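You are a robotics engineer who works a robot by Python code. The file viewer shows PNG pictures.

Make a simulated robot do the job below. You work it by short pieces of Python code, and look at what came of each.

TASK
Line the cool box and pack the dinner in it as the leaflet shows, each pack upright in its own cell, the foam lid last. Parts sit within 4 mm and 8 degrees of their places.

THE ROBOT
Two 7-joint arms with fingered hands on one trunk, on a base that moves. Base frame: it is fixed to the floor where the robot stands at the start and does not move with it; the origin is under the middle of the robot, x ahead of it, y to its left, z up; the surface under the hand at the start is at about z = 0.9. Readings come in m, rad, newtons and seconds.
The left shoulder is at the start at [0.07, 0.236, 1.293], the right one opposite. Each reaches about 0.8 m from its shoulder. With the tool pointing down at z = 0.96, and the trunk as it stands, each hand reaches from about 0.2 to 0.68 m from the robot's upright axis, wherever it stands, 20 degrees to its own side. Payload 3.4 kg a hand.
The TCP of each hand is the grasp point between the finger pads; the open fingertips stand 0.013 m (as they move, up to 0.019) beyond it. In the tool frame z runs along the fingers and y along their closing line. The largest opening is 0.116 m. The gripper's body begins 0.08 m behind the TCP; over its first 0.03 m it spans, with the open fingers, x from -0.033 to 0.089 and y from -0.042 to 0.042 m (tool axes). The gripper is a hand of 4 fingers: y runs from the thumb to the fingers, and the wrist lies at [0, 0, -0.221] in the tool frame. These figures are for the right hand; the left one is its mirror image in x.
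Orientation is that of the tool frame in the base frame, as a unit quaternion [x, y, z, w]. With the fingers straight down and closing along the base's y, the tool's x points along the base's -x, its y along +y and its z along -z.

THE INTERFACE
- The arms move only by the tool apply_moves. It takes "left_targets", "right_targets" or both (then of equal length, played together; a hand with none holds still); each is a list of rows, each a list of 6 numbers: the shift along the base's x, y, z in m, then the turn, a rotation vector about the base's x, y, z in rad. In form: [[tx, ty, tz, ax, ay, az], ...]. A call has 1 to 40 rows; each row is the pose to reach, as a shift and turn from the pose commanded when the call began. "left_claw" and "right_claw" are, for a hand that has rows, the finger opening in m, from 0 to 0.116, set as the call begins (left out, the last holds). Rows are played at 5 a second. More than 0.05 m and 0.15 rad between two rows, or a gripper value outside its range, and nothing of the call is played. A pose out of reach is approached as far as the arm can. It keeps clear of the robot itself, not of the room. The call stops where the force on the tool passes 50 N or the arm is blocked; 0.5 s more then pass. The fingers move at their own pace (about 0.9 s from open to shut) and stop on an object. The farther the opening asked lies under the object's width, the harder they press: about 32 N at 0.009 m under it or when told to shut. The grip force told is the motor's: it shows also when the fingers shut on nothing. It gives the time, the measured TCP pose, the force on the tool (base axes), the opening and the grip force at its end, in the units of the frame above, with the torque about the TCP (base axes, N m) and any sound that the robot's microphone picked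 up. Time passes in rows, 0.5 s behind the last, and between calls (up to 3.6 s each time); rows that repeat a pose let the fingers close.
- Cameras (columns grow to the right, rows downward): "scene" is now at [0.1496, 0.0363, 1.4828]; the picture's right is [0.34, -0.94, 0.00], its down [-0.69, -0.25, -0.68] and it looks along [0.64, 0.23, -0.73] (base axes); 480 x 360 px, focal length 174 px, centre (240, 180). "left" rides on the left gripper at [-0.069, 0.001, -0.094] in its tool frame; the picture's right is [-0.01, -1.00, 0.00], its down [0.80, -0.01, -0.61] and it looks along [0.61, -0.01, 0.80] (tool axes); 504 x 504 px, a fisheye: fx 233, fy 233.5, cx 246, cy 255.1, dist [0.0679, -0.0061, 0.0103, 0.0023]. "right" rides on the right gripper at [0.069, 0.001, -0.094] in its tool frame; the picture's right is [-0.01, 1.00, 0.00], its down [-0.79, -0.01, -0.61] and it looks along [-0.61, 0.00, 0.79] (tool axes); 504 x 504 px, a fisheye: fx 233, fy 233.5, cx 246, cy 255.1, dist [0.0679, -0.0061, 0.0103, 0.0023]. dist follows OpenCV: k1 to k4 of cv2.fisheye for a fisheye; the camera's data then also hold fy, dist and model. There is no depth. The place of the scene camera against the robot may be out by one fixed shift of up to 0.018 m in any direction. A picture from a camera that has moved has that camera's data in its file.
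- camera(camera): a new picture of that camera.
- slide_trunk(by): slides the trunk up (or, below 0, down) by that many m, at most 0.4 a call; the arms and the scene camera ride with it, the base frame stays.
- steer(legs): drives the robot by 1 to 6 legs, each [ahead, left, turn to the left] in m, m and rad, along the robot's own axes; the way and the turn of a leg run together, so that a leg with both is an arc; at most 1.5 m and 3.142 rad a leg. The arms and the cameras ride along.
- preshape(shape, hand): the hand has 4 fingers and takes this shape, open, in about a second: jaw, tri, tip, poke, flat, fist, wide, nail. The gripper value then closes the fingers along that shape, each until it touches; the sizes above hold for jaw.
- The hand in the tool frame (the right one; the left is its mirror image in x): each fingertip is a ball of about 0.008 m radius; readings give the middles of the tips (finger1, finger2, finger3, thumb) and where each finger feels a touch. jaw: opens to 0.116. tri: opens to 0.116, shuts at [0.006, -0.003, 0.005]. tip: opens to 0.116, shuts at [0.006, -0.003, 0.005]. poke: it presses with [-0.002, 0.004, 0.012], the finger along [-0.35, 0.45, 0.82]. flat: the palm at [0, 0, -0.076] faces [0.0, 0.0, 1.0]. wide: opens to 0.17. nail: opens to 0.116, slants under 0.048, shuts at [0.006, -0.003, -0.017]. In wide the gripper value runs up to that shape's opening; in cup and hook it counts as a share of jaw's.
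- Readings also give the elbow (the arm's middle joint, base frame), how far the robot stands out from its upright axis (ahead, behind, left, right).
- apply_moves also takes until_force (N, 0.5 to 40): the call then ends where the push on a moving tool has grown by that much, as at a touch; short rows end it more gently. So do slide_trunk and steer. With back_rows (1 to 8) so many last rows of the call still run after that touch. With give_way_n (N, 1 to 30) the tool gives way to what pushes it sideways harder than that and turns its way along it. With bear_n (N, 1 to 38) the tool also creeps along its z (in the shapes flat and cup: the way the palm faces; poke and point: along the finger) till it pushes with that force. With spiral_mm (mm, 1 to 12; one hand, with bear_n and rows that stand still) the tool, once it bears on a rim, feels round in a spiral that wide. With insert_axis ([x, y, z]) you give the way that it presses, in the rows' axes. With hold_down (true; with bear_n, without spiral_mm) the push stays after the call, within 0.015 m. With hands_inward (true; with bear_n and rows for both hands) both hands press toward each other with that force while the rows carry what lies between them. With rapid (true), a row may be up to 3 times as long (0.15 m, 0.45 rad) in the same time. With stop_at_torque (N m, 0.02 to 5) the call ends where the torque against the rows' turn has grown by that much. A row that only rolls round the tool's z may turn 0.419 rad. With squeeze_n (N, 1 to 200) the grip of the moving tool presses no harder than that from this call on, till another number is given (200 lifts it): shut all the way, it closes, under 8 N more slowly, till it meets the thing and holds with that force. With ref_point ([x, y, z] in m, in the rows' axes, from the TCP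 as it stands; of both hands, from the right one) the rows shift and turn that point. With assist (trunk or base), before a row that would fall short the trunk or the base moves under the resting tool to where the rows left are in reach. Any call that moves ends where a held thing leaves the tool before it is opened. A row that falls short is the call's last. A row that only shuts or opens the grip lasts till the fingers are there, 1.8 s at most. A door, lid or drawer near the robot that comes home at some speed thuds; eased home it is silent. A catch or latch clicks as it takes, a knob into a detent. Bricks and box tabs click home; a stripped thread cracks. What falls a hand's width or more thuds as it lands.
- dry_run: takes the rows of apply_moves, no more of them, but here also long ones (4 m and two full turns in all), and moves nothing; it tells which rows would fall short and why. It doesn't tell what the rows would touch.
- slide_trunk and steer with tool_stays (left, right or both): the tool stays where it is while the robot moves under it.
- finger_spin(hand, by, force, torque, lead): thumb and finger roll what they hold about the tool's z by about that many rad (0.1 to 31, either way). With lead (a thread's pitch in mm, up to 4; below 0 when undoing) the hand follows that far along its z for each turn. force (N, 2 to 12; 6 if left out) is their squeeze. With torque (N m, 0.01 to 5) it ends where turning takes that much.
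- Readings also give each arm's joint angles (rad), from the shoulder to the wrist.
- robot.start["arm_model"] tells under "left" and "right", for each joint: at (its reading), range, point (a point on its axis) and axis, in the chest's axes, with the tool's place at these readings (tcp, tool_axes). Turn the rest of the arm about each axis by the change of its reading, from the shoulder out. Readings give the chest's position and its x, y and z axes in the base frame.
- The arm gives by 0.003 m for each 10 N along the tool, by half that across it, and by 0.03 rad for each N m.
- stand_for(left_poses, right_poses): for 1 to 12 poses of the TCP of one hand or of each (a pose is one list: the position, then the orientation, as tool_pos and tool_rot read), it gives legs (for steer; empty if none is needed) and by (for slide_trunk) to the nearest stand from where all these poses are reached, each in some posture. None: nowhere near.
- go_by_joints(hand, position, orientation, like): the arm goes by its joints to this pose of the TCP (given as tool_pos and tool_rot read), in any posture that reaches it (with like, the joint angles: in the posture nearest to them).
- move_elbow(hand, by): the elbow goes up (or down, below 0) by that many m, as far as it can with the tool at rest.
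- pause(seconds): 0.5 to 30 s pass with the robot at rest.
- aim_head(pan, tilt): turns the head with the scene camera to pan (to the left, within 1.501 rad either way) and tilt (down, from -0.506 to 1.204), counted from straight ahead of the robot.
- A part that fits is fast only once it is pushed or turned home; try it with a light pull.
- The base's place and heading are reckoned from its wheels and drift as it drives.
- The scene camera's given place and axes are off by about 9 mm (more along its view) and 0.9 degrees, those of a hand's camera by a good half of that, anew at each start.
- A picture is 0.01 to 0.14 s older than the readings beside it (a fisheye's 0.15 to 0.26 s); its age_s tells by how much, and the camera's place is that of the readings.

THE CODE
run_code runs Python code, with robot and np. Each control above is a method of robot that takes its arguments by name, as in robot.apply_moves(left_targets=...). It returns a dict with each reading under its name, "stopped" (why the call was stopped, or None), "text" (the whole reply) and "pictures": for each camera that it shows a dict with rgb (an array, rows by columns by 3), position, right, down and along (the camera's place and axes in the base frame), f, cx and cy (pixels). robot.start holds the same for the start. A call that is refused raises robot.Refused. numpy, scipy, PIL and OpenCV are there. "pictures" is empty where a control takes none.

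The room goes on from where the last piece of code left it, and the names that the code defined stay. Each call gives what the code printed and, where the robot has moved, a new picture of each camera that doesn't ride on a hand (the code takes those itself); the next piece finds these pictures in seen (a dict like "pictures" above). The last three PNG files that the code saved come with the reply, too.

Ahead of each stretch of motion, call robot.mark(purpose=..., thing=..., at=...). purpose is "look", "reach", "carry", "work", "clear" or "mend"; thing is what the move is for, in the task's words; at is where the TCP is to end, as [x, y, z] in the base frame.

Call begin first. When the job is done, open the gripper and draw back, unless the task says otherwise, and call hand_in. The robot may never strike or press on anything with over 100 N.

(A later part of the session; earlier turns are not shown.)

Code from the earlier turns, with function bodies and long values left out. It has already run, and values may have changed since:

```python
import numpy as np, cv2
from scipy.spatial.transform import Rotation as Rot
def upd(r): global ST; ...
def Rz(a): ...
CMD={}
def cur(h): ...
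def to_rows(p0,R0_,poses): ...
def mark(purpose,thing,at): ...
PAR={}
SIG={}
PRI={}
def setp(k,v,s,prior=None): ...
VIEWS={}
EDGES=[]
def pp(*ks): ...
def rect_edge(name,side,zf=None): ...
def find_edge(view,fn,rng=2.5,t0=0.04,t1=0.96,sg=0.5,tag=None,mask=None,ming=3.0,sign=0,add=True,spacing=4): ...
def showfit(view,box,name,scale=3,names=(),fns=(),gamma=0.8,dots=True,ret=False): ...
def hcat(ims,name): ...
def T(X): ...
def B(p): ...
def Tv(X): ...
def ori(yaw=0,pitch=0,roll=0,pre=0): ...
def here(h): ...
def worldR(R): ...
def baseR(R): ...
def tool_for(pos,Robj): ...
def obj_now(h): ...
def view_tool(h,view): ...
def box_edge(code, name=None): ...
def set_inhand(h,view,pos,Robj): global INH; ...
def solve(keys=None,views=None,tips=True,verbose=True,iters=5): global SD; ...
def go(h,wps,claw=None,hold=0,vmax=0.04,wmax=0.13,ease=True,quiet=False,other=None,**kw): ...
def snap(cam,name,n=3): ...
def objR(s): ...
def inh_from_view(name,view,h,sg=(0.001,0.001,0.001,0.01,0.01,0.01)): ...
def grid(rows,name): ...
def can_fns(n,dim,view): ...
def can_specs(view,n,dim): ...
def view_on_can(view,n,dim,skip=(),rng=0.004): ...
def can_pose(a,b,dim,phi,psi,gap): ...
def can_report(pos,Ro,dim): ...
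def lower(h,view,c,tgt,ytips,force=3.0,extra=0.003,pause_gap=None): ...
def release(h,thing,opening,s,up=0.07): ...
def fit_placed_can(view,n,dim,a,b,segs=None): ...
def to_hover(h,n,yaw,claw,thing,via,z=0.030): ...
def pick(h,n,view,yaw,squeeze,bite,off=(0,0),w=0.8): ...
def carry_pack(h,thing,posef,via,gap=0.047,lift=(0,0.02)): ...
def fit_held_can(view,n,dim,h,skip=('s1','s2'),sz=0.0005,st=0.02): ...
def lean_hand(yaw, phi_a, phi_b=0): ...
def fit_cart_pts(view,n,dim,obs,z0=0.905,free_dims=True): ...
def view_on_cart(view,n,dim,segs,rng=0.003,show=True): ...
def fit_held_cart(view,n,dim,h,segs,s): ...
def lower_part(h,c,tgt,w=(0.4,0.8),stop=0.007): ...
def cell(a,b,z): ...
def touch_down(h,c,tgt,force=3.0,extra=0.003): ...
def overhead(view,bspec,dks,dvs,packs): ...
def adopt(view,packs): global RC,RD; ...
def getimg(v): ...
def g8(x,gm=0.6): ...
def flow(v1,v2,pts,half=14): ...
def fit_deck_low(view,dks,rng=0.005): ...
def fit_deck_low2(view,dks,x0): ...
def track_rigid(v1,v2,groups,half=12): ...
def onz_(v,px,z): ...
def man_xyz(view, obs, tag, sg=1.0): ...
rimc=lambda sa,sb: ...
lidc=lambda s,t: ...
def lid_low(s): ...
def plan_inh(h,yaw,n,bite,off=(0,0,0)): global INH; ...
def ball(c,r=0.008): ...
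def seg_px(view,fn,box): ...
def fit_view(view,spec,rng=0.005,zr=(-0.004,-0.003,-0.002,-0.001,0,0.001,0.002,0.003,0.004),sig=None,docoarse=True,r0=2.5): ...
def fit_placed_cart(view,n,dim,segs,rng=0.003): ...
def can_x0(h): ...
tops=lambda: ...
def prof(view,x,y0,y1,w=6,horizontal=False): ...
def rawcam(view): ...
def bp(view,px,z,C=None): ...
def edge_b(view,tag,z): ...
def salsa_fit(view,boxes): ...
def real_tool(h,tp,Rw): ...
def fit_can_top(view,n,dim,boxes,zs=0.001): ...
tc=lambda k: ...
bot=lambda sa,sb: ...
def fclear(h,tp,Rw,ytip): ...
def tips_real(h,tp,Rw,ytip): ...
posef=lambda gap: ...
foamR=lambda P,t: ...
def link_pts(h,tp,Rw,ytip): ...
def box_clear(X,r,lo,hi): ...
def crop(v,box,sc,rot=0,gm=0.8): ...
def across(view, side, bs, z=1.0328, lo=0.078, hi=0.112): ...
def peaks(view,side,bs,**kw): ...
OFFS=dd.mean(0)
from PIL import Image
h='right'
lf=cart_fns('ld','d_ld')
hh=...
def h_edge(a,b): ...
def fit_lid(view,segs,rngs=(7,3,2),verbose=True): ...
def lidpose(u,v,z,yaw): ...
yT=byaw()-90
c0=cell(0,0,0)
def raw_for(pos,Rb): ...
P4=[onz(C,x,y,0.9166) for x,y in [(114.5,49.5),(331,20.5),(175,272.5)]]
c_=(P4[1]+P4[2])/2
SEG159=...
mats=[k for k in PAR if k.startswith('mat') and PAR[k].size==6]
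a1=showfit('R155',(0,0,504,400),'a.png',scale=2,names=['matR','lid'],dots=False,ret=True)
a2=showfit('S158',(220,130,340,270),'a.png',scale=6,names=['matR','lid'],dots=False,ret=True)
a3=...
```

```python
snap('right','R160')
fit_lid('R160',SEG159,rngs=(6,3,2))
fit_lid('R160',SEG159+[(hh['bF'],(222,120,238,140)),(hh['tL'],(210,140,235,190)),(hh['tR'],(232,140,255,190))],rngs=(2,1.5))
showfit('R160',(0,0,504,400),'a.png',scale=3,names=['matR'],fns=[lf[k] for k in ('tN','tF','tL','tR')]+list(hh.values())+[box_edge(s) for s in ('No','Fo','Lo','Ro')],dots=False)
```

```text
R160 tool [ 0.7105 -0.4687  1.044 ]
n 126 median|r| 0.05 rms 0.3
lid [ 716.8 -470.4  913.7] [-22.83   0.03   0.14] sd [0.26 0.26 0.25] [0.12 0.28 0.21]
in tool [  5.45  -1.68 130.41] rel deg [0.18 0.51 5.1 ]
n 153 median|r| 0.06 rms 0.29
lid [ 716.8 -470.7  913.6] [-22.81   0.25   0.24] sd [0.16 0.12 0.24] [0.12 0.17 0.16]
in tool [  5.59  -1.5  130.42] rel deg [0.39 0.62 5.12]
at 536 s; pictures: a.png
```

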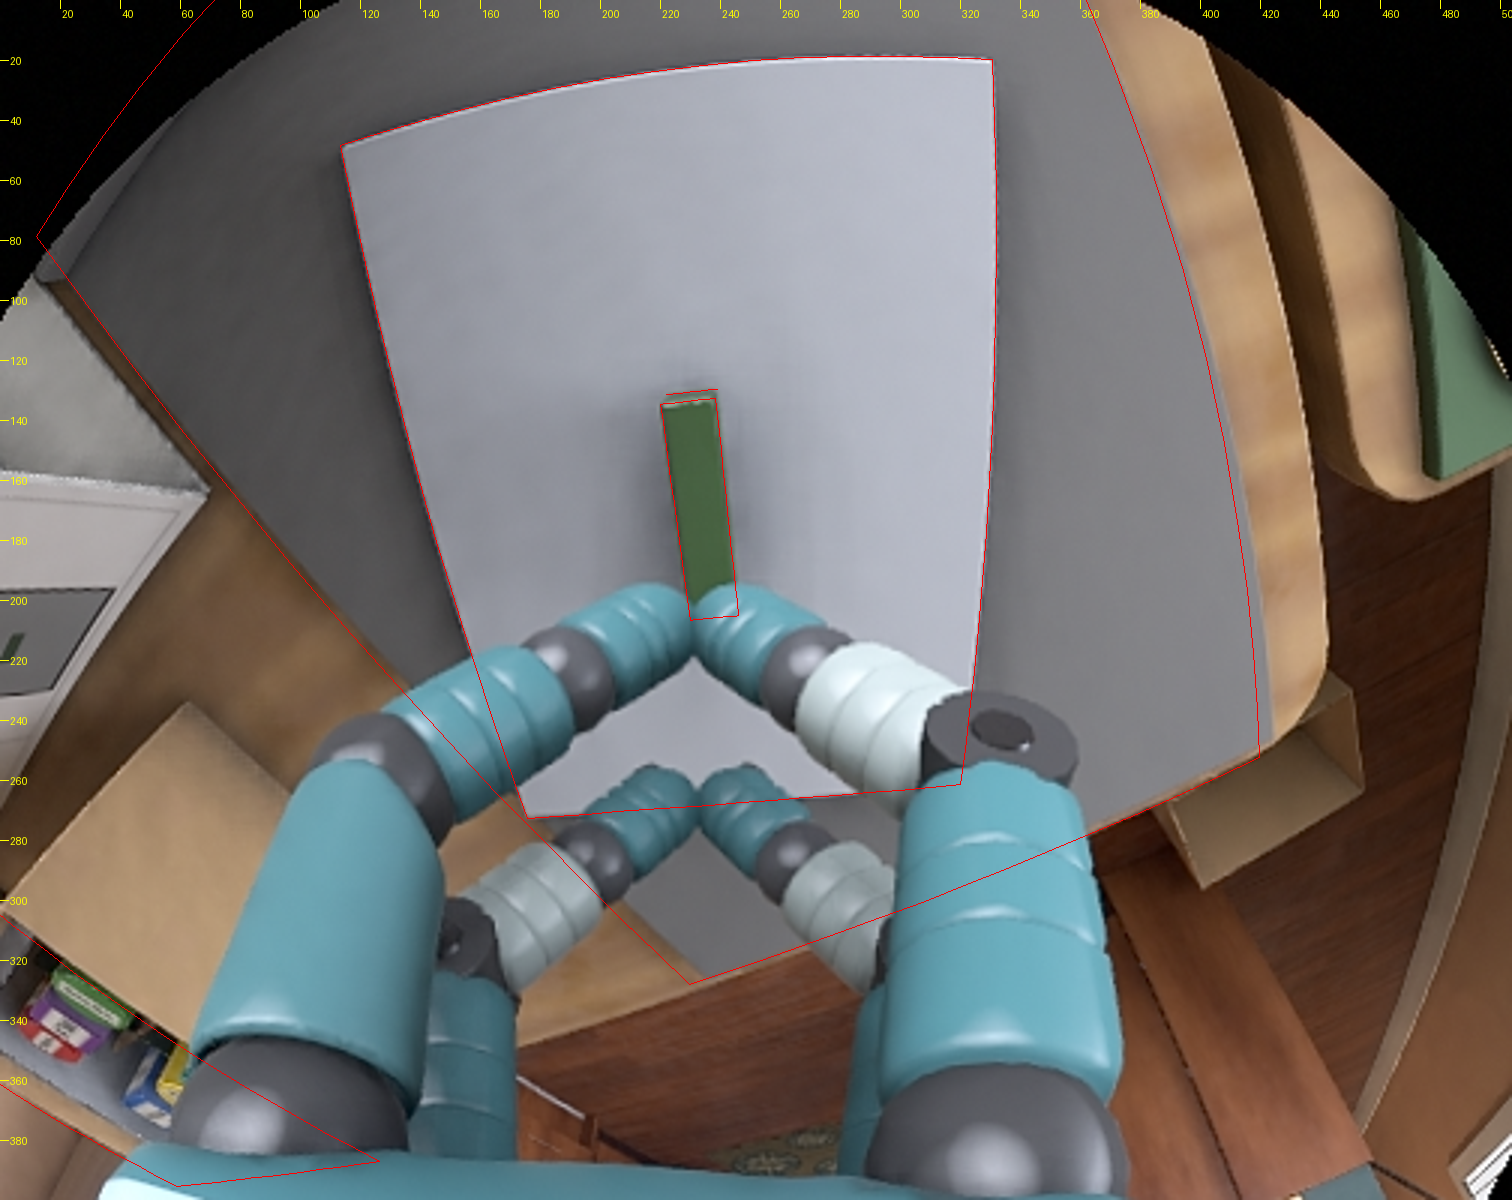

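```python
setp('matR2',PAR['matR'].copy(),[0.005,0.005,0.02,0.005,0.005,0.0005])
for it in range(2):
    for i,(s,bxx) in enumerate([('L',(25,80,90,240)),('R',(385,75,470,270)),('N',(180,340,295,360))]):
        fn=rect_edge('matR2',s); sg_=seg_px('R155',fn,bxx); find_edge('R155',fn,t0=sg_[1],t1=sg_[2],tag='m2'+s,rng=4-it,ming=2)
    solve(keys=['matR2'],views=['R155'],tips=False,verbose=True)
print(PAR['matR2'].round(4))
SIG['v_R160']=np.array([0.005,0.005,0.005,0.03,0.03,0.03])
setp('ld',[PAR['ld'][0],PAR['ld'][1],0.9166,PAR['ld'][3],0,0],[0.01,0.01,0.0002,0.05,0.001,0.001])
for it in range(4):
    for i,(s,bxx) in enumerate([('L',(80,165,135,225)),('L',(205,300,232,325)),('R',(365,10,425,240)),('N',(238,305,272,330))]):
        fn=rect_edge('matR2',s); sg_=seg_px('R160',fn,bxx)
        if sg_: find_edge('R160',fn,t0=sg_[1],t1=sg_[2],tag='m2%s%d'%(s,i),rng=[6,4,2.5,2][it],ming=2)
    solve(keys=['v_R160','ld'],views=['R160'],tips=False,verbose=it==3)
pp('v_R160'); print((1000*PAR['ld'][:3]).round(1),np.degrees(PAR['ld'][3:]).round(2))
a1=showfit('R160',(0,0,504,400),'a.png',scale=2,names=['matR2'],fns=[lf[k] for k in ('tN','tF','tL','tR')]+[box_edge(s) for s in ('No','Fo','Lo','Ro')],dots=True,ret=True)
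a3=showfit('S159',(220,130,340,264),'a.png',scale=6,names=['matR2'],fns=[lf[k] for k in ('tN','tF','tL','tR')],dots=False,ret=True)
hcat([a1,a3],'a.png')
```

```text
n 234 median|r| 0.05 rms 0.13
n 234 median|r| 0.06 rms 0.12
[ 0.712  -0.4872  0.0215  0.4638  0.3318  0.9029]
n 211 median|r| 0.12 rms 0.31
v_R160 [ -1.3   3.   -2.5   2.5 -14.3  27.9] +- [1.1 1.2 0.7 2.3 2.7 2.2]
[ 717.7 -468.9  916.8] [-24.57  -0.     0.01]
at 536 s; pictures: a.png
```

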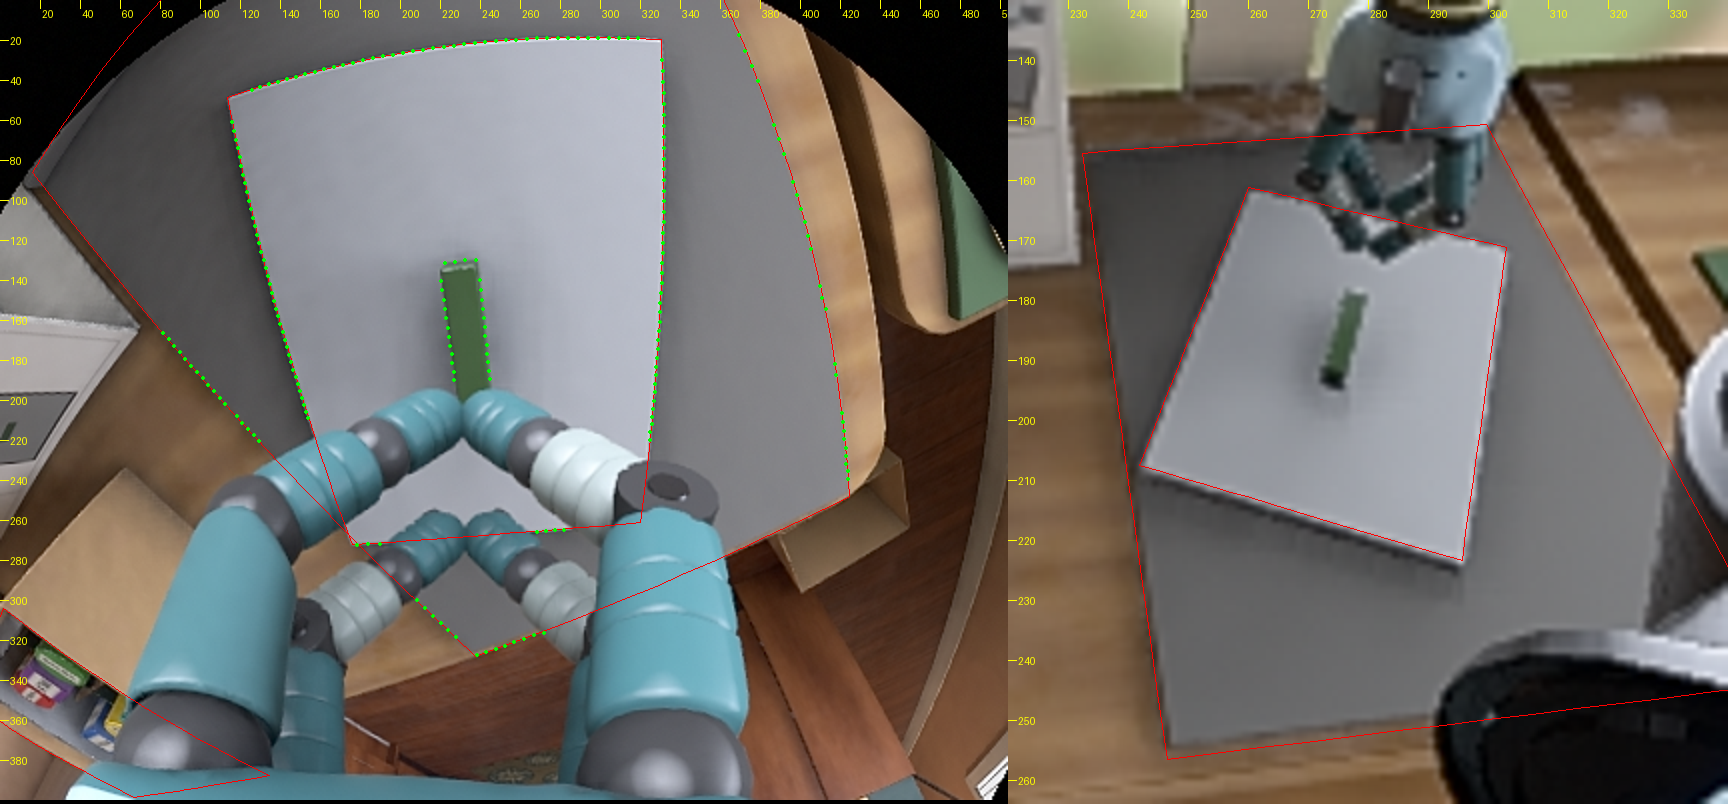

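```python
CMD.pop(h,None)
Rl=ori(156.3)
lc=PAR['ld'][:3].copy()
tg=np.r_[lc[:2]+Rz(PAR['ld'][3]).apply([0.0003,0.0012,0])[:2],0.948]
mark('mend','foam lid',tg-[0,0,0.013])
r=go(h,[(tg+[0,0,0.03],Rl,0.025),(tg,Rl,0.015)],claw=0.035,hold=2)
snap('right','R161')
SEG161=[(lf['tL'],(30,70,125,230)),(lf['tR'],(365,50,450,230)),(lf['tN'],(180,320,295,360))]
SIG['ld']=np.array([0.004,0.004,0.003,0.04,0.015,0.015]); PRI['ld']=PAR['ld'].copy()
fit_lid('R161',SEG161,rngs=(7,3))
SEG161b=SEG161+[(hh['tN'],(200,260,260,305)),(hh['tL'],(195,185,240,280)),(hh['tR'],(225,185,270,280)),(hh['bF'],(200,150,260,185))]
fit_lid('R161',SEG161b,rngs=(3,2))
showfit('R161',(0,20,504,400),'a.png',scale=3,fns=[lf[k] for k in ('tN','tF','tL','tR')]+list(hh.values()),dots=True)
```

```text
right err mm [-0.3 -0.8 -1.1] deg [ 0.02 -0.26 -0.03]
t 537.4 stopped: no
right T [ 0.7181 -0.4687  0.9469] F [-0.  -0.3  0.6] M [-0.01  0.    0.01] open 0.0349 grip 0.1 q [ 1.14  1.87 -1.53  2.04 -1.64  1.18 -0.22]
R161 tool [ 0.7185 -0.4682  0.9469] vs cmd mm [ 0.1 -0.3 -1.1] deg [-0.14 -0.35  0.14]
n 108 median|r| 0.04 rms 0.08
lid [ 714.7 -470.1  915.5] [-24.71   0.1    0.04] sd [1.21 0.69 0.27] [0.2  0.38 0.24]
in tool [-2.93  3.27 31.34] rel deg [ 0.08  0.41 -1.15]
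n 166 median|r| 0.06 rms 0.31
lid [ 714.2 -469.8  915.4] [-24.74   0.12  -0.07] sd [0.12 0.09 0.13] [0.15 0.12 0.08]
in tool [-3.48  3.24 31.47] rel deg [ 0.1   0.3  -1.18]
at 537 s; pictures: scene, a.png
```

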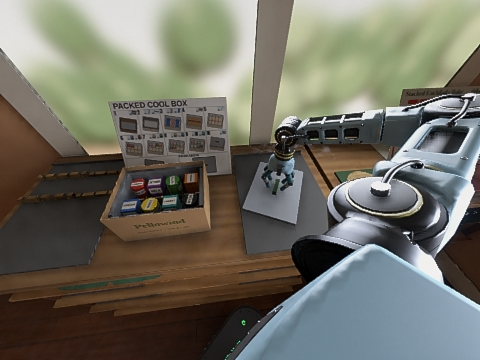

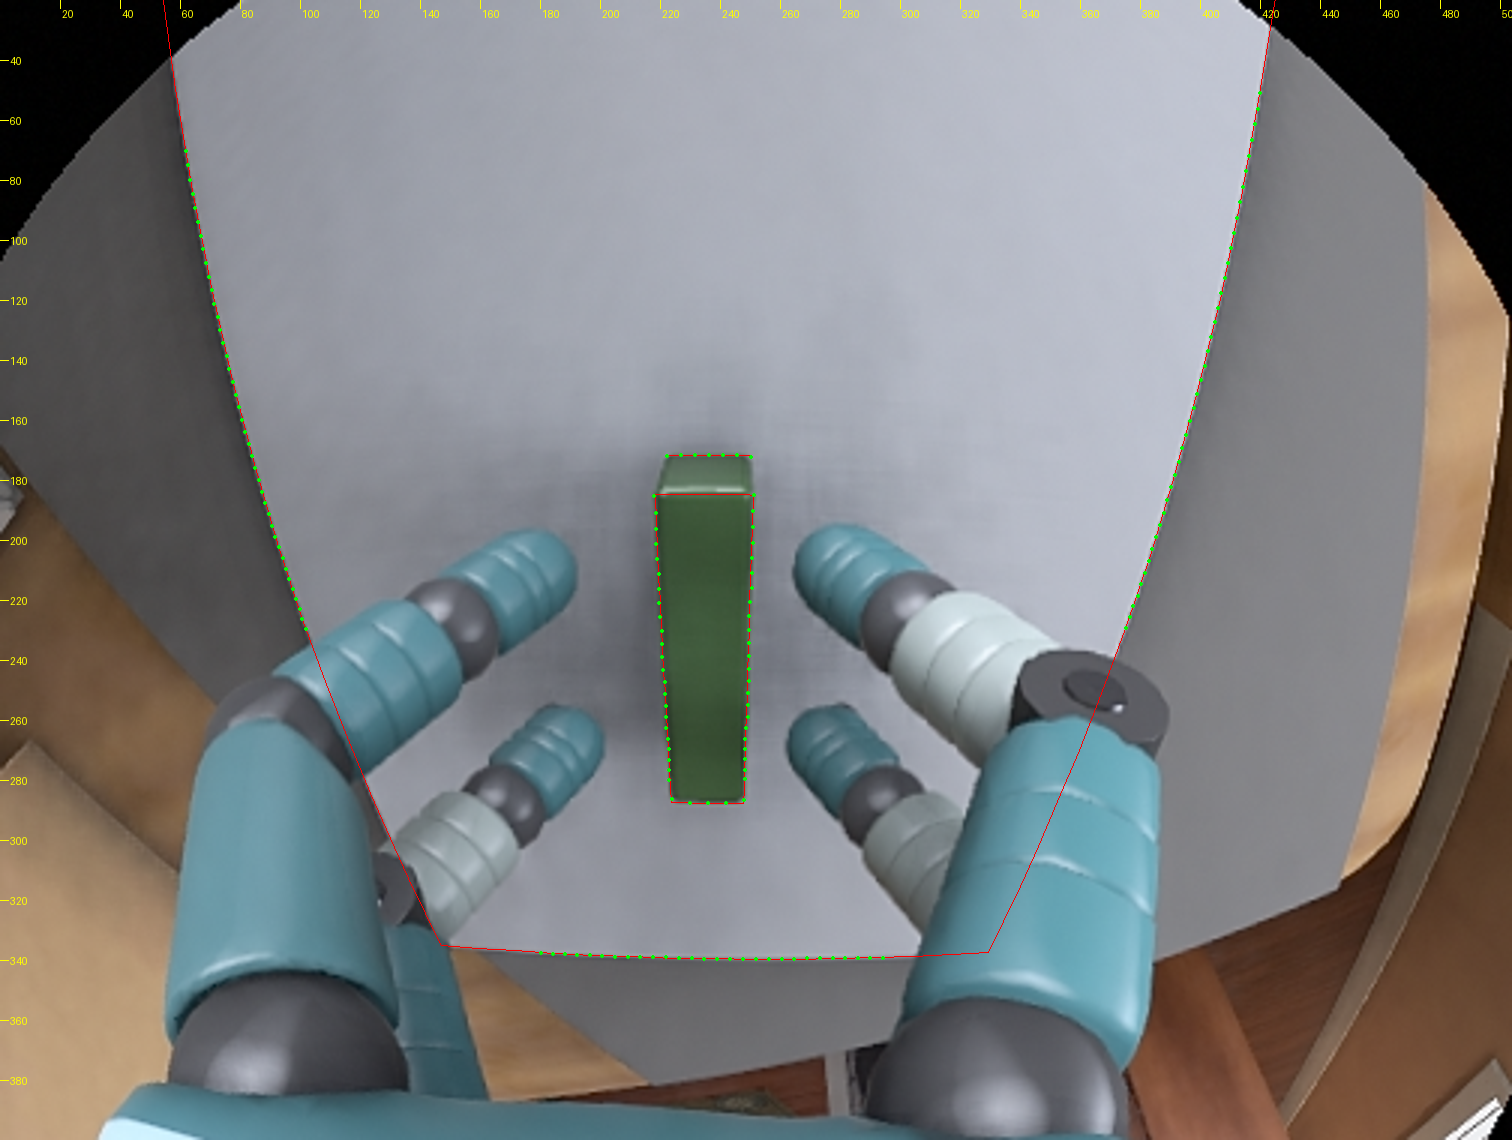

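```python
tp,Rw=view_tool(h,'R161'); p,R=here(h)
d1=Rw.apply([-0.0027,0.0016,0]); d1[2]=0
r=go(h,[(p+d1-[0,0,0.010],R,0.005),(p+d1-[0,0,0.0185],R,0.0015)],until_force=1.5,ease=False)
print([l for l in r['text'].split('\n') if 'right_touch' in l or 'right_finger' in l])
snap('right','R162')
PRI['ld']=PAR['ld'].copy()
fit_lid('R162',SEG161b,rngs=(4,2))
```

```text
right err mm [-0.8  0.8  3.9] deg [ 0.02 -0.26 -0.03]
t 539.3 stopped: stopped in row 7 (right hand): the force on the tool changed by as much as 
right T [ 0.7146 -0.4675  0.9334] F [-0.5  0.2  0.6] M [-0.01  0.01  0.  ] open 0.0352 grip 0.1 q [ 1.13  1.86 -1.55  2.05 -1.65  1.15 -0.2 ]
['right_fingertips: [[0.0192, 0.0254, 0.0044], [-0.0188, 0.026, 0.0055], [-0.0191, -0.0249, 0.0053], [0.0188, -0.0256, 0.0039]]']
R162 tool [ 0.7154 -0.4675  0.9338] vs cmd mm [0.  0.7 0.4] deg [-0.17 -0.26  0.14]
n 163 median|r| 0.08 rms 0.34
lid [ 714.4 -470.   916.6] [-24.78   0.05   0.09] sd [0.11 0.09 0.11] [0.16 0.1  0.08]
in tool [-0.02  2.67 17.16] rel deg [ 0.1   0.39 -1.22]
at 539 s; pictures: scene
```

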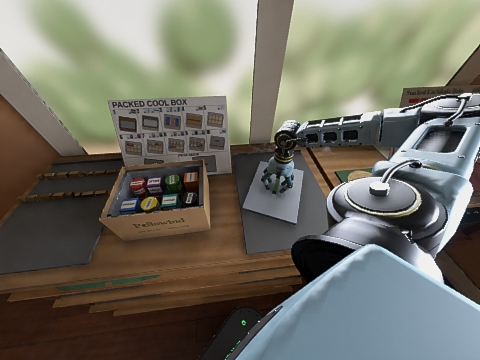

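```python
p,R=here(h)
r=go(h,[(p+[0,0,0.0003],R)],claw=0.0,hold=6,squeeze_n=10)
print([l for l in r['text'].split('\n') if 'right_touch' in l or 'right_finger' in l])
snap('right','R163')
PRI['ld']=PAR['ld'].copy()
LSEG=[(lf['tL'],(20,80,110,235)),(lf['tR'],(370,60,460,235)),(lf['tN'],(180,330,295,365)),
      (hh['tN'],(222,285,246,310)),(hh['tL'],(205,232,235,252)),(hh['tR'],(235,232,260,252)),(hh['bF'],(218,160,248,182)),
      (hh['tL'],(205,283,235,297)),(hh['tR'],(235,283,260,297))]
fit_lid('R163',LSEG[:3],rngs=(6,3)); fit_lid('R163',LSEG,rngs=(2.5,2))
showfit('R163',(0,20,504,400),'a.png',scale=3,fns=[lf[k] for k in ('tN','tF','tL','tR')]+list(hh.values()),dots=True)
```

```text
right err mm [0.9 0.4 1.1] deg [ 0.02 -0.26 -0.03]
t 542.0 stopped: no
right T [ 0.7162 -0.4679  0.9348] F [ 0.3 -0.   0.7] M [-0.03  0.    0.  ] open 0.0134 grip 10.6 q [ 1.13  1.86 -1.55  2.04 -1.65  1.15 -0.2 ]
['right_fingertips: [[0.0189, 0.0136, 0.0048], [-0.0193, 0.0137, 0.0037], [-0.0198, -0.0135, 0.0041], [0.0185, -0.0127, 0.004]]', 'right_touch: [[0.0186, 0.0082, 0.0051], [-0.0182, 0.0083, 0.0046], [-0.0187, -0.0078, 0.0035], [0.0188, -0.0078, 0.0037]]']
R163 tool [ 0.7166 -0.4679  0.935 ] vs cmd mm [1.3 0.4 1.3] deg [-0.01 -0.34  0.11]
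n 106 median|r| 0.1 rms 0.47
lid [ 718.4 -469.3  918. ] [-24.15   0.43   0.79] sd [1.26 0.73 0.21] [0.23 0.38 0.25]
in tool [ 2.03  0.6  17.01] rel deg [ 0.3   1.11 -0.57]
n 129 median|r| 0.17 rms 0.27
lid [ 718.2 -469.5  918.2] [-23.45   0.37   0.6 ] sd [0.1  0.07 0.11] [0.16 0.11 0.08]
in tool [ 1.96  0.91 16.79] rel deg [0.24 0.92 0.13]
at 542 s; pictures: scene, a.png
```

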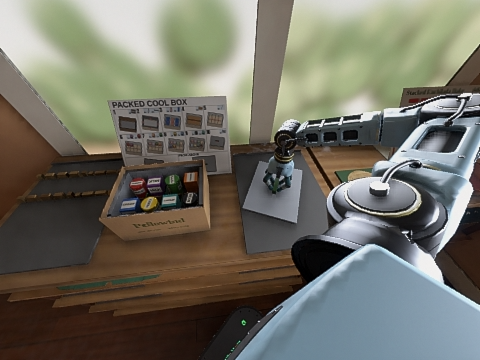

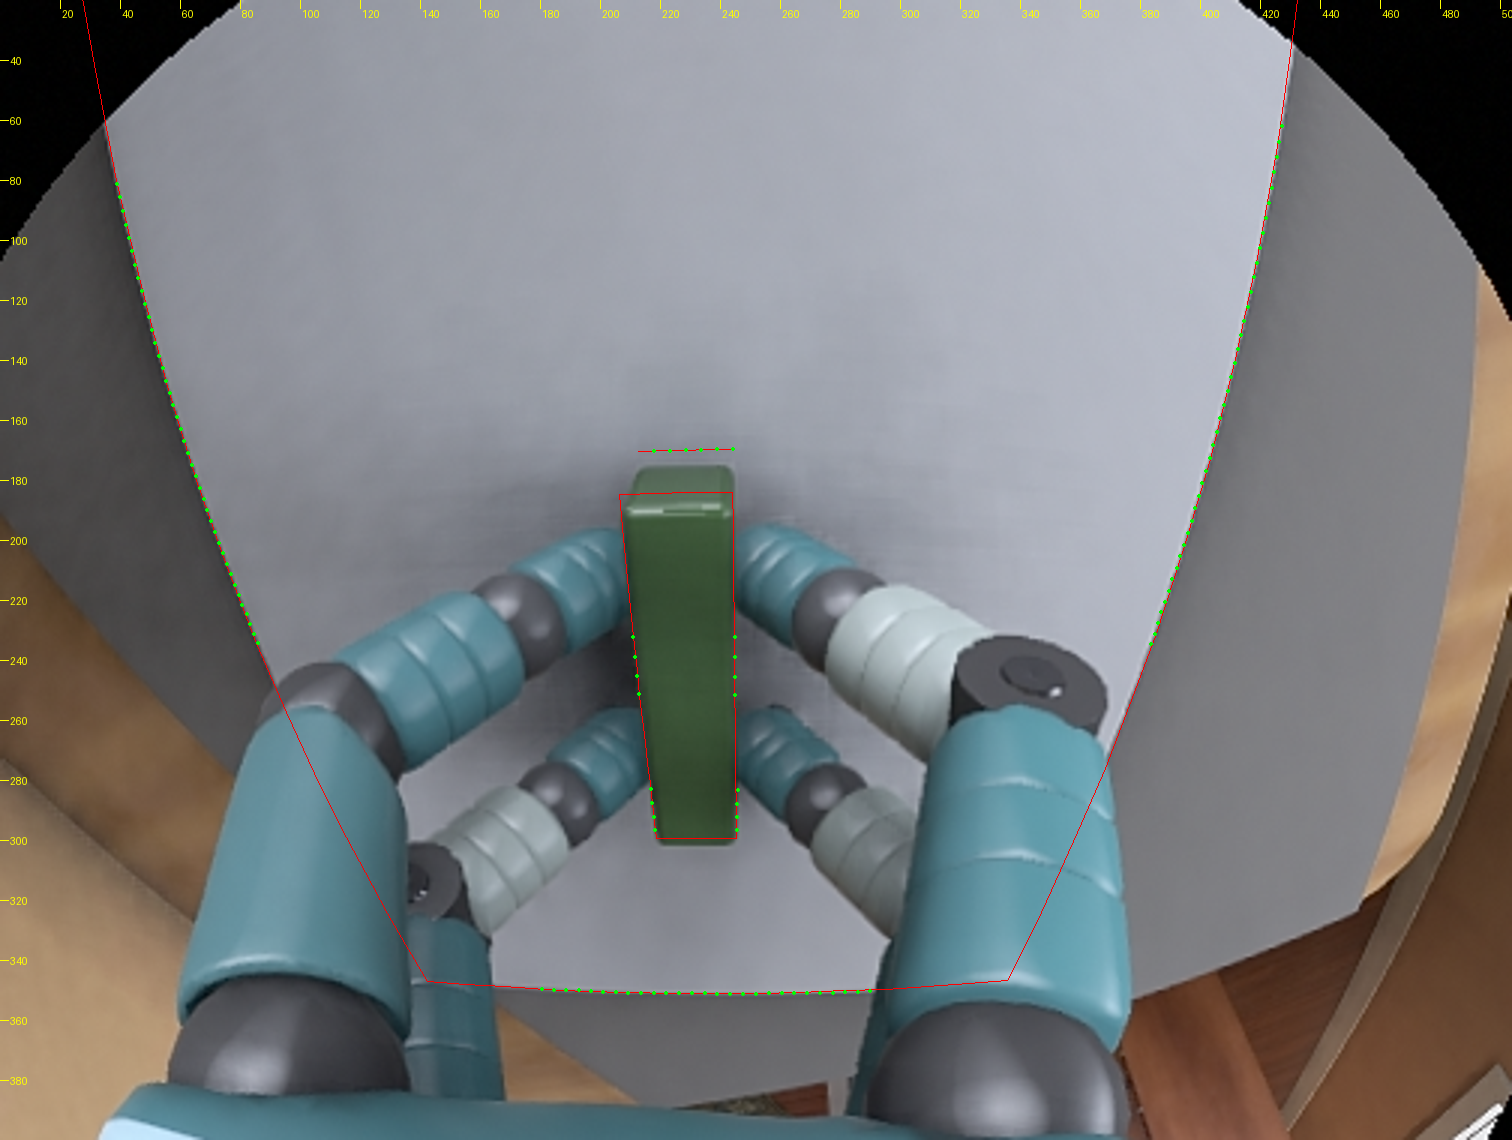

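```python
def fit_lid2(view,show=True):
    EDGES[:]=[e for e in EDGES if e['view']!=view]
    S=[(lf['tL'],(20,80,110,235),0),(lf['tR'],(370,60,460,235),0),(lf['tN'],(180,330,295,365),0),
       (hh['tN'],(222,285,242,310),0),(hh['tL'],(200,232,235,252),0),(hh['tR'],(235,232,260,252),0),(hh['bF'],(216,160,240,186),0),
       (hh['tL'],(200,283,235,297),0),(hh['tR'],(235,283,260,297),0)]
    for it,rg in enumerate((7,4,2,2)):
        for i,(fn,bxx,sgn) in enumerate(S):
            s=seg_px(view,fn,bxx)
            if s: find_edge(view,fn,t0=s[1],t1=s[2],tag='ld%d'%i,rng=rg,ming=6 if i>=3 else 2,spacing=3 if i>=3 else 4)
        solve(keys=['ld'],views=[view],tips=False,verbose=it==3)
    tp,Rw=view_tool('right',view); Ro=objR(PAR['ld']); rel=(Rw*Rot.from_rotvec([np.pi,0,0])).inv()*Ro
    print(view,'lid',(1000*PAR['ld'][:3]).round(1),np.degrees(PAR['ld'][3:]).round(2),'edges',[len(e['t']) for e in EDGES if e['view']==view])
    print('in tool',(1000*Rw.inv().apply(PAR['ld'][:3]-tp)).round(2),'rel deg',np.degrees(rel.as_rotvec()).round(2))
    if show: showfit(view,(0,20,504,400),'a.png',scale=3,fns=[lf[k] for k in ('tN','tF','tL','tR')]+list(hh.values()),dots=True)
setp('ld',[0.7152,-0.4690,0.9170,np.radians(-24),0,0],[0.004,0.004,0.003,0.04,0.02,0.02])
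fit_lid2('R163')
```

```text
n 140 median|r| 0.06 rms 0.23
R163 lid [ 715.7 -468.4  917.8] [-23.48   0.36   0.17] edges [40, 40, 27, 6, 6, 6, 7, 4, 4]
in tool [-0.71  0.87 17.17] rel deg [0.24 0.49 0.1 ]
at 542 s; pictures: a.png
```

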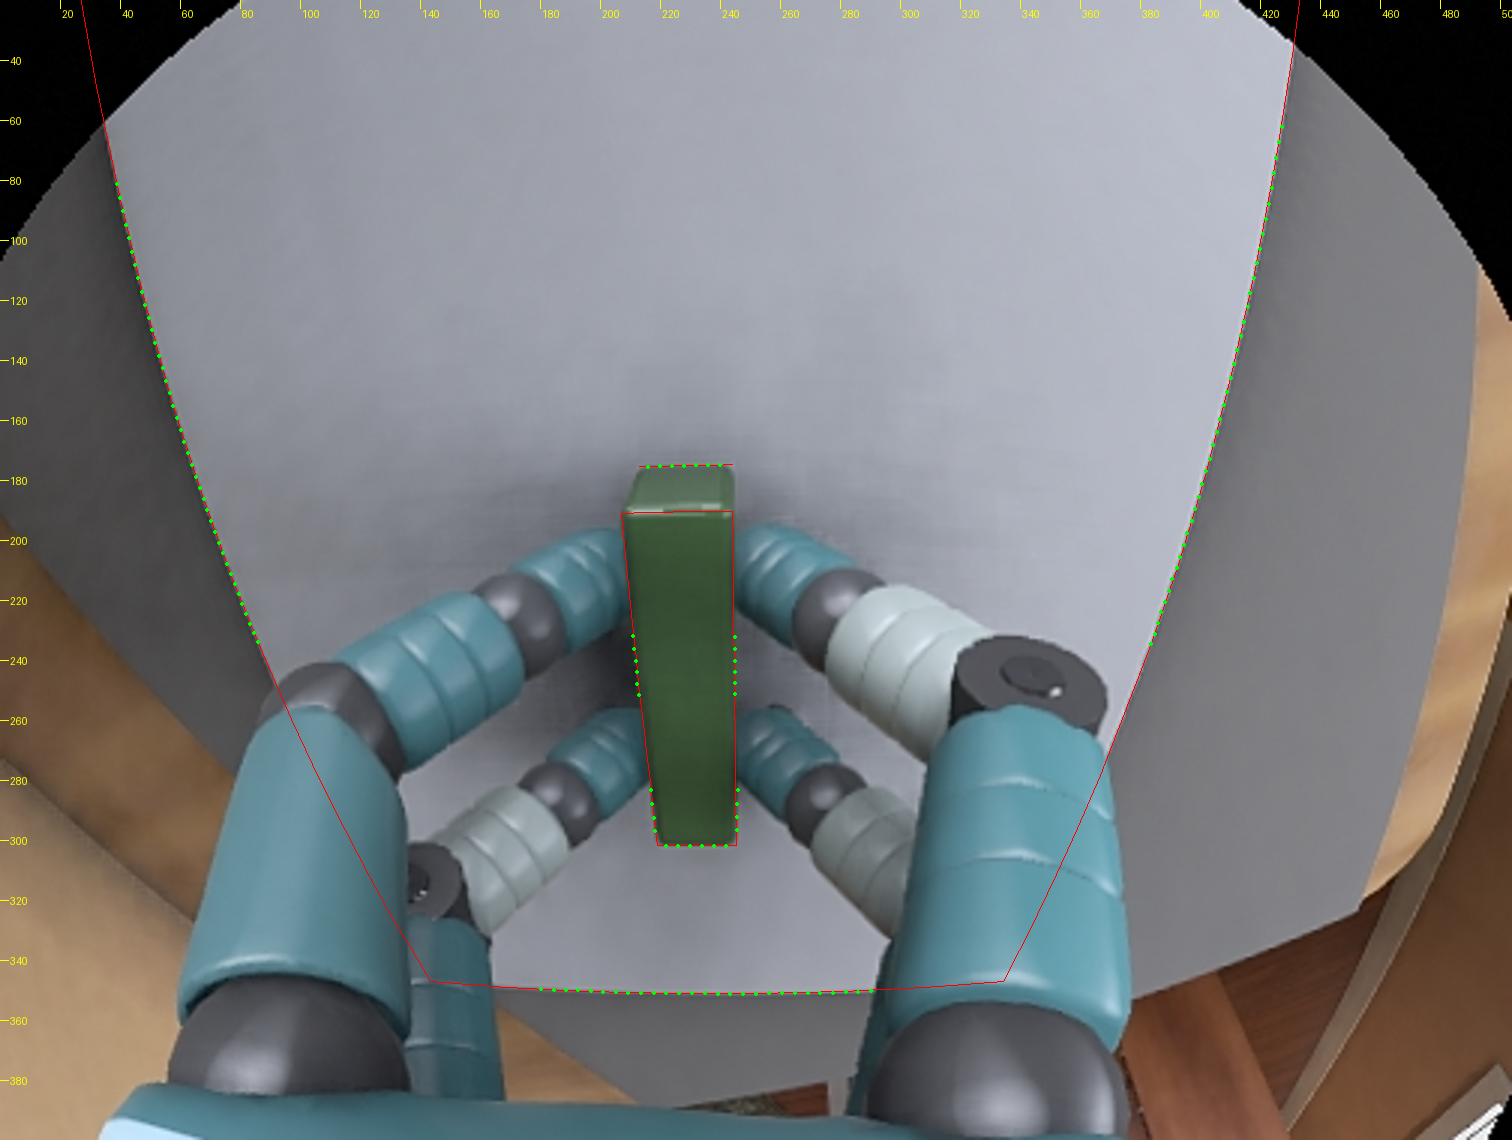

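```python
set_inhand(h,'R163',PAR['ld'][:3],objR(PAR['ld'])); CMD.pop(h,None)
p,R=here(h)
mark('mend','foam lid',p+[0,0,0.012])
r=go(h,[(p+[0,0,0.012],R,0.004)],hold=3)
print([l for l in r['text'].split('\n') if 'right_touch' in l or 'right_finger' in l or 'mean' in l])
snap('right','R164')
inh_from_view('ld','R164',h,sg=(0.004,0.004,0.004,0.04,0.03,0.03))
fit_lid2('R164')
```

```text
tool [ 0.7166 -0.4679  0.935 ] in hand [-0.7  0.9 17.2]
right err mm [0.5 1.  0.5] deg [0. 0. 0.]
t 543.7 stopped: no
right T [ 0.7167 -0.4669  0.9473] F [ 0.8  0.6 -0.5] M [ 0.02 -0.01 -0.02] open 0.0134 grip 10.3 q [ 1.14  1.88 -1.52  2.06 -1.63  1.18 -0.21]
['left_mean force: [-0.18, -0.35, -0.1]', 'right_mean force: [-0.01, -0.33, -0.65]', 'right_fingertips: [[0.0189, 0.0136, 0.0048], [-0.0193, 0.0137, 0.0037], [-0.0198, -0.0135, 0.0041], [0.0185, -0.0127, 0.004]]', 'right_touch: [[0.0187, 0.0077, 0.0053], [-0.0192, 0.0079, 0.0041], [-0.0194, -0.0086, 0.0035], [0.0197, -0.0084, 0.0037]]']
R164 tool [ 0.7171 -0.4672  0.9466] vs cmd mm [ 0.9  0.7 -0.2] deg [-0.05 -0.07  0.13]
n 140 median|r| 0.06 rms 0.26
R164 lid [ 716.2 -467.7  929.4] [-23.5    0.37   0.18] edges [40, 40, 27, 6, 6, 6, 7, 4, 4]
in tool [-0.71  0.88 17.17] rel deg [0.27 0.49 0.1 ]
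at 544 s; pictures: scene, a.png
```

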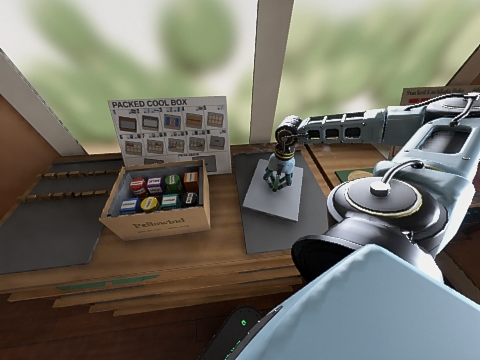

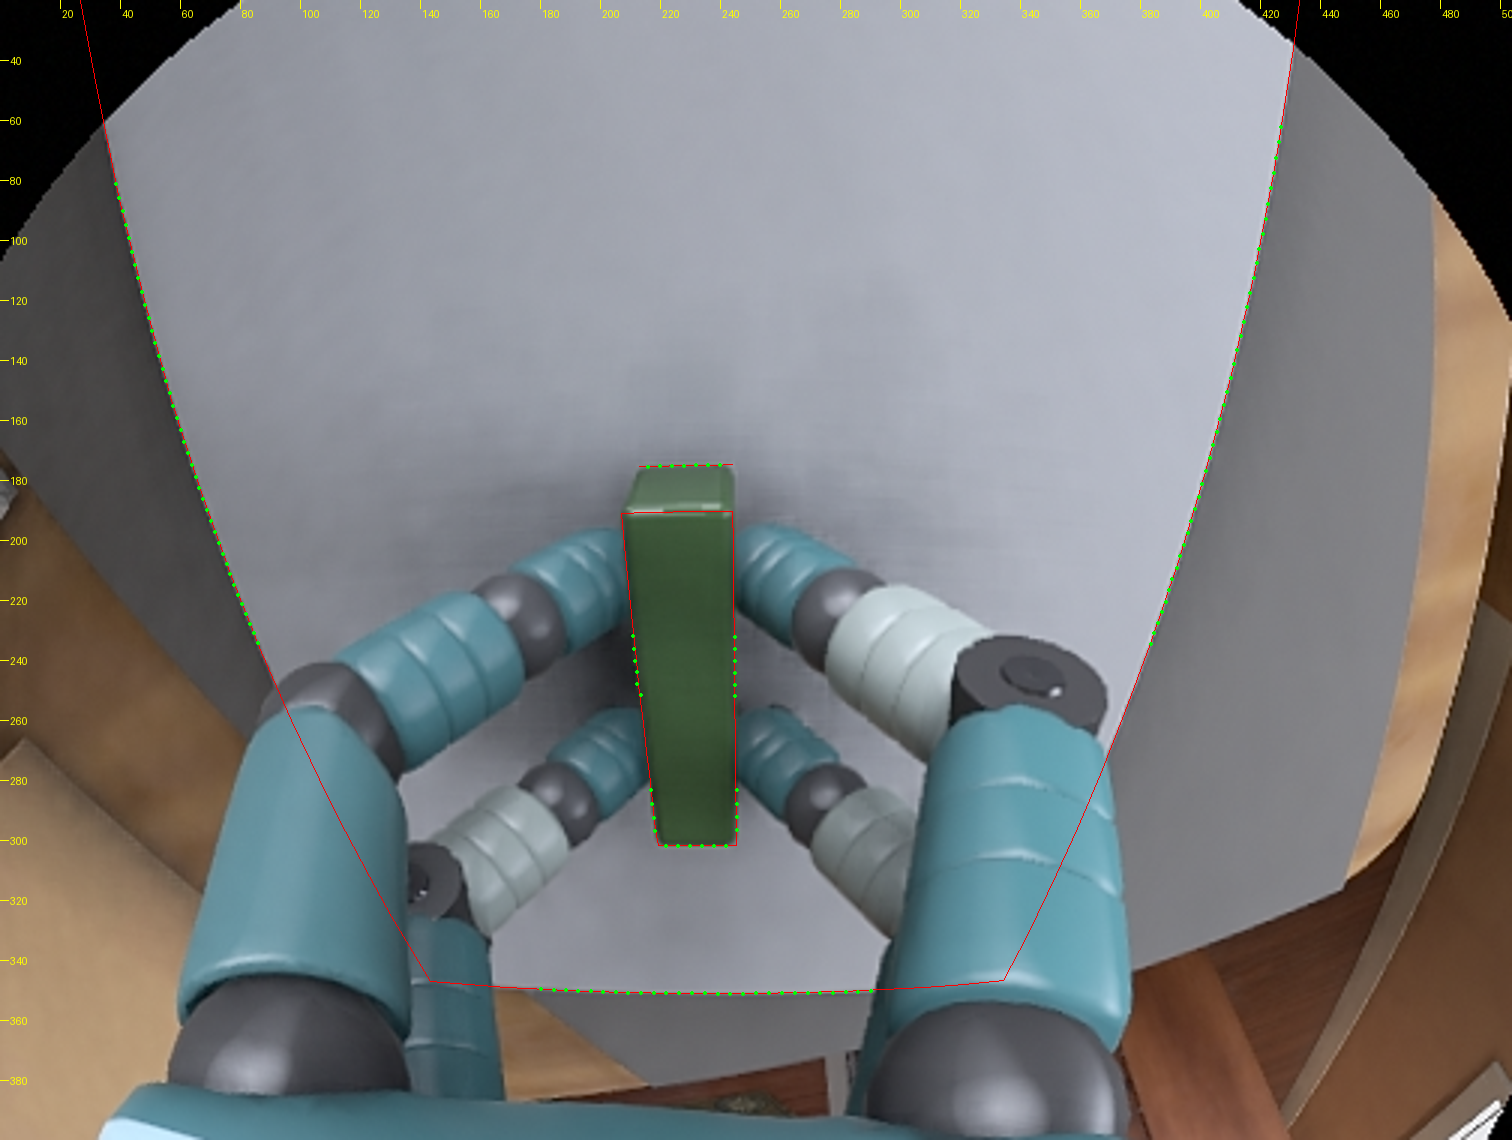

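```python
from scipy.interpolate import PchipInterpolator
def smooth_lid(keys,n,hold=1,rawend=False,run=True,**kw):
    po,Ro=obj_now(h); x=Ro.apply([1,0,0]); k0=np.r_[po,np.degrees(np.arctan2(x[1],x[0]))]
    K=np.array([k0]+[list(k) for k in keys]); d=np.linalg.norm(np.diff(K*[1,1,1,0.002],axis=0),axis=1); s=np.r_[0,np.cumsum(d)]/d.sum()
    f=PchipInterpolator(s,K,axis=0); t=np.arange(1,n+1)/n; ss=0.5*(t-np.sin(2*np.pi*t)/(2*np.pi))+0.5*(0.5-0.5*np.cos(np.pi*t))
    tilt0=Rz(np.radians(k0[3])).inv()*Ro; poses=[]
    for q in ss:
        k=f(min(q,1)); Rob=Rz(np.radians(k[3]))*Rot.from_rotvec(tilt0.as_rotvec()*(1-q))
        pos,Rb=tool_for(k[:3],Rob)
        if rawend: pos=pos-q*OFFS[:3]/1000; Rb=baseR(Rot.from_rotvec(np.radians(OFFS[3:])*q).inv()*worldR(Rb))
        poses.append((B(pos),Rb))
    poses+=[poses[-1]]*hold; p0,R0_=cur(h); rows=to_rows(p0,R0_,poses)
    st=np.diff(np.vstack([np.zeros(6),rows]),axis=0); print('max step mm',(1000*np.linalg.norm(st[:,:3],axis=1).max()).round(1),'rad',np.linalg.norm(st[:,3:],axis=1).max().round(3))
    t_=robot.dry_run(right_targets=rows)['text']; print(t_.split('\n')[0])
    if not run or 'every row' not in t_: return None
    r=upd(robot.apply_moves(right_targets=rows,**kw))
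    if r['stopped']: CMD.pop(h,None)
    else: CMD[h]=poses[-1]
    print('t',r['clock'],'stopped',r['stopped'],r.get('heard'),'T',T(r['right_tool_pos']).round(4),'F',Tv(r['right_ft_force']).round(1),'open',r['right_opening'],'grip',r['right_grip_force'])
    return r
mark('carry','foam lid',cell(0,0,1.050))
r=smooth_lid([(0.712,-0.468,0.975,-32),(0.693,-0.455,1.04,-58),(0.682,-0.415,1.064,-78)],16)
snap('right','R165')
inh_from_view('ld','R165',h,sg=(0.004,0.004,0.004,0.04,0.03,0.03))
fit_lid2('R165')
```

```text
max step mm 18.6 rad 0.125
every row is in reach
t 547.4 stopped None None T [ 0.6849 -0.4162  1.0809] F [ 0.9 -0.4  0.1] open 0.0134 grip 10.0
R165 tool [ 0.6842 -0.4165  1.0807] vs cmd mm [ 1.1 -1.1 -0.4] deg [-0.05 -0.05  0.35]
n 127 median|r| 0.13 rms 0.27
R165 lid [ 683.2 -416.1 1063.5] [-77.54   0.28  -0.1 ] edges [38, 40, 16, 6, 6, 6, 7, 4, 4]
in tool [-0.73  0.79 17.26] rel deg [0.49 0.45 0.21]
at 547 s; pictures: scene, a.png
```

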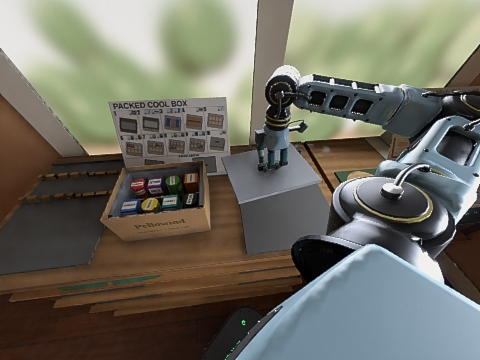

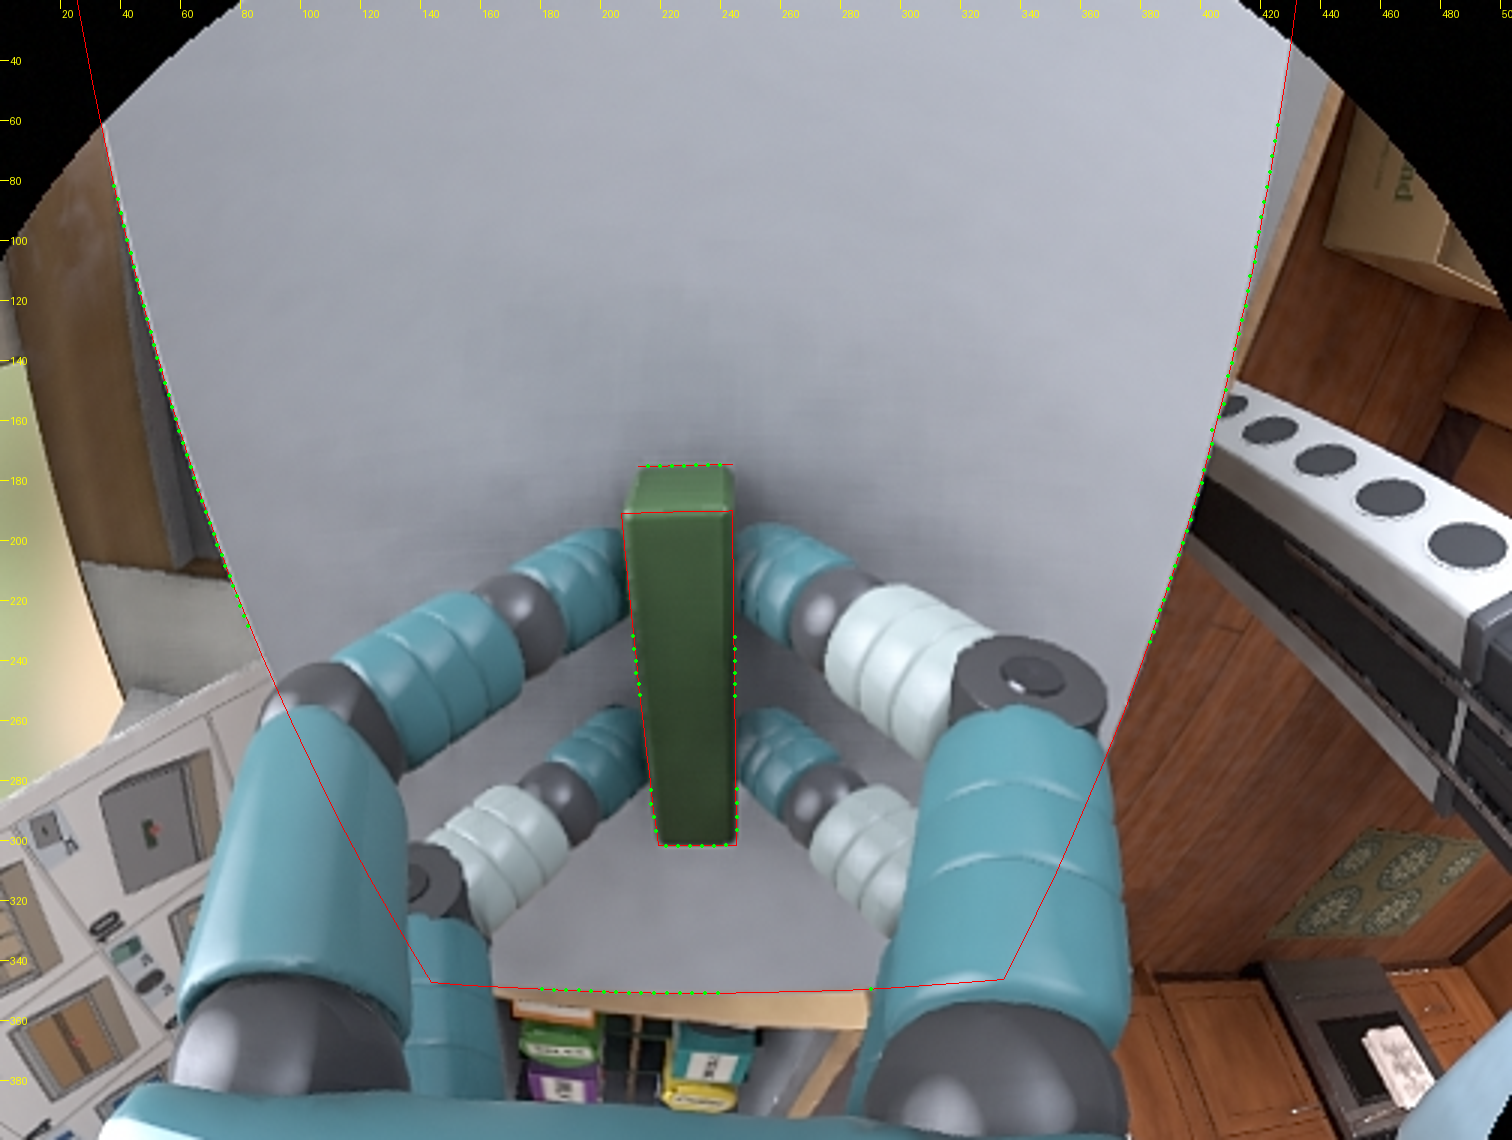

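```python
snap('scene','S165',n=6)
r=smooth_lid([(0.672,-0.28,1.066,-84),(c0[0]+0.001,c0[1]-0.06,1.063,yT),(c0[0],c0[1],1.0545,yT)],21,hold=2,rawend=True)
snap('right','R166'); snap('scene','S166',n=6)
inh_from_view('ld','R166',h,sg=(0.004,0.004,0.004,0.04,0.03,0.03))
fit_lid2('R166')
Image.fromarray(np.clip(VIEWS['S166']['p']['rgb'],0,255).astype('uint8')).crop((80,110,240,250)).resize((1440,1260),Image.LANCZOS).save('c.png')
```

```text
max step mm 28.8 rad 0.018
every row is in reach
t 552.6 stopped None None T [ 0.664  -0.0792  1.0724] F [-0.7 -0.1 -0.2] open 0.0134 grip 10.1
R166 tool [ 0.6637 -0.079   1.0713] vs cmd mm [-1.7 -0.3  0.4] deg [-0.23  0.13  0.36]
n 124 median|r| 0.18 rms 0.47
R166 lid [ 662.7  -78.4 1053.9] [-86.48  -0.39   0.  ] edges [24, 40, 27, 6, 6, 6, 7, 4, 4]
in tool [-0.86  0.79 17.48] rel deg [0.31 0.59 0.17]
at 553 s; pictures: scene, a.png, c.png
```

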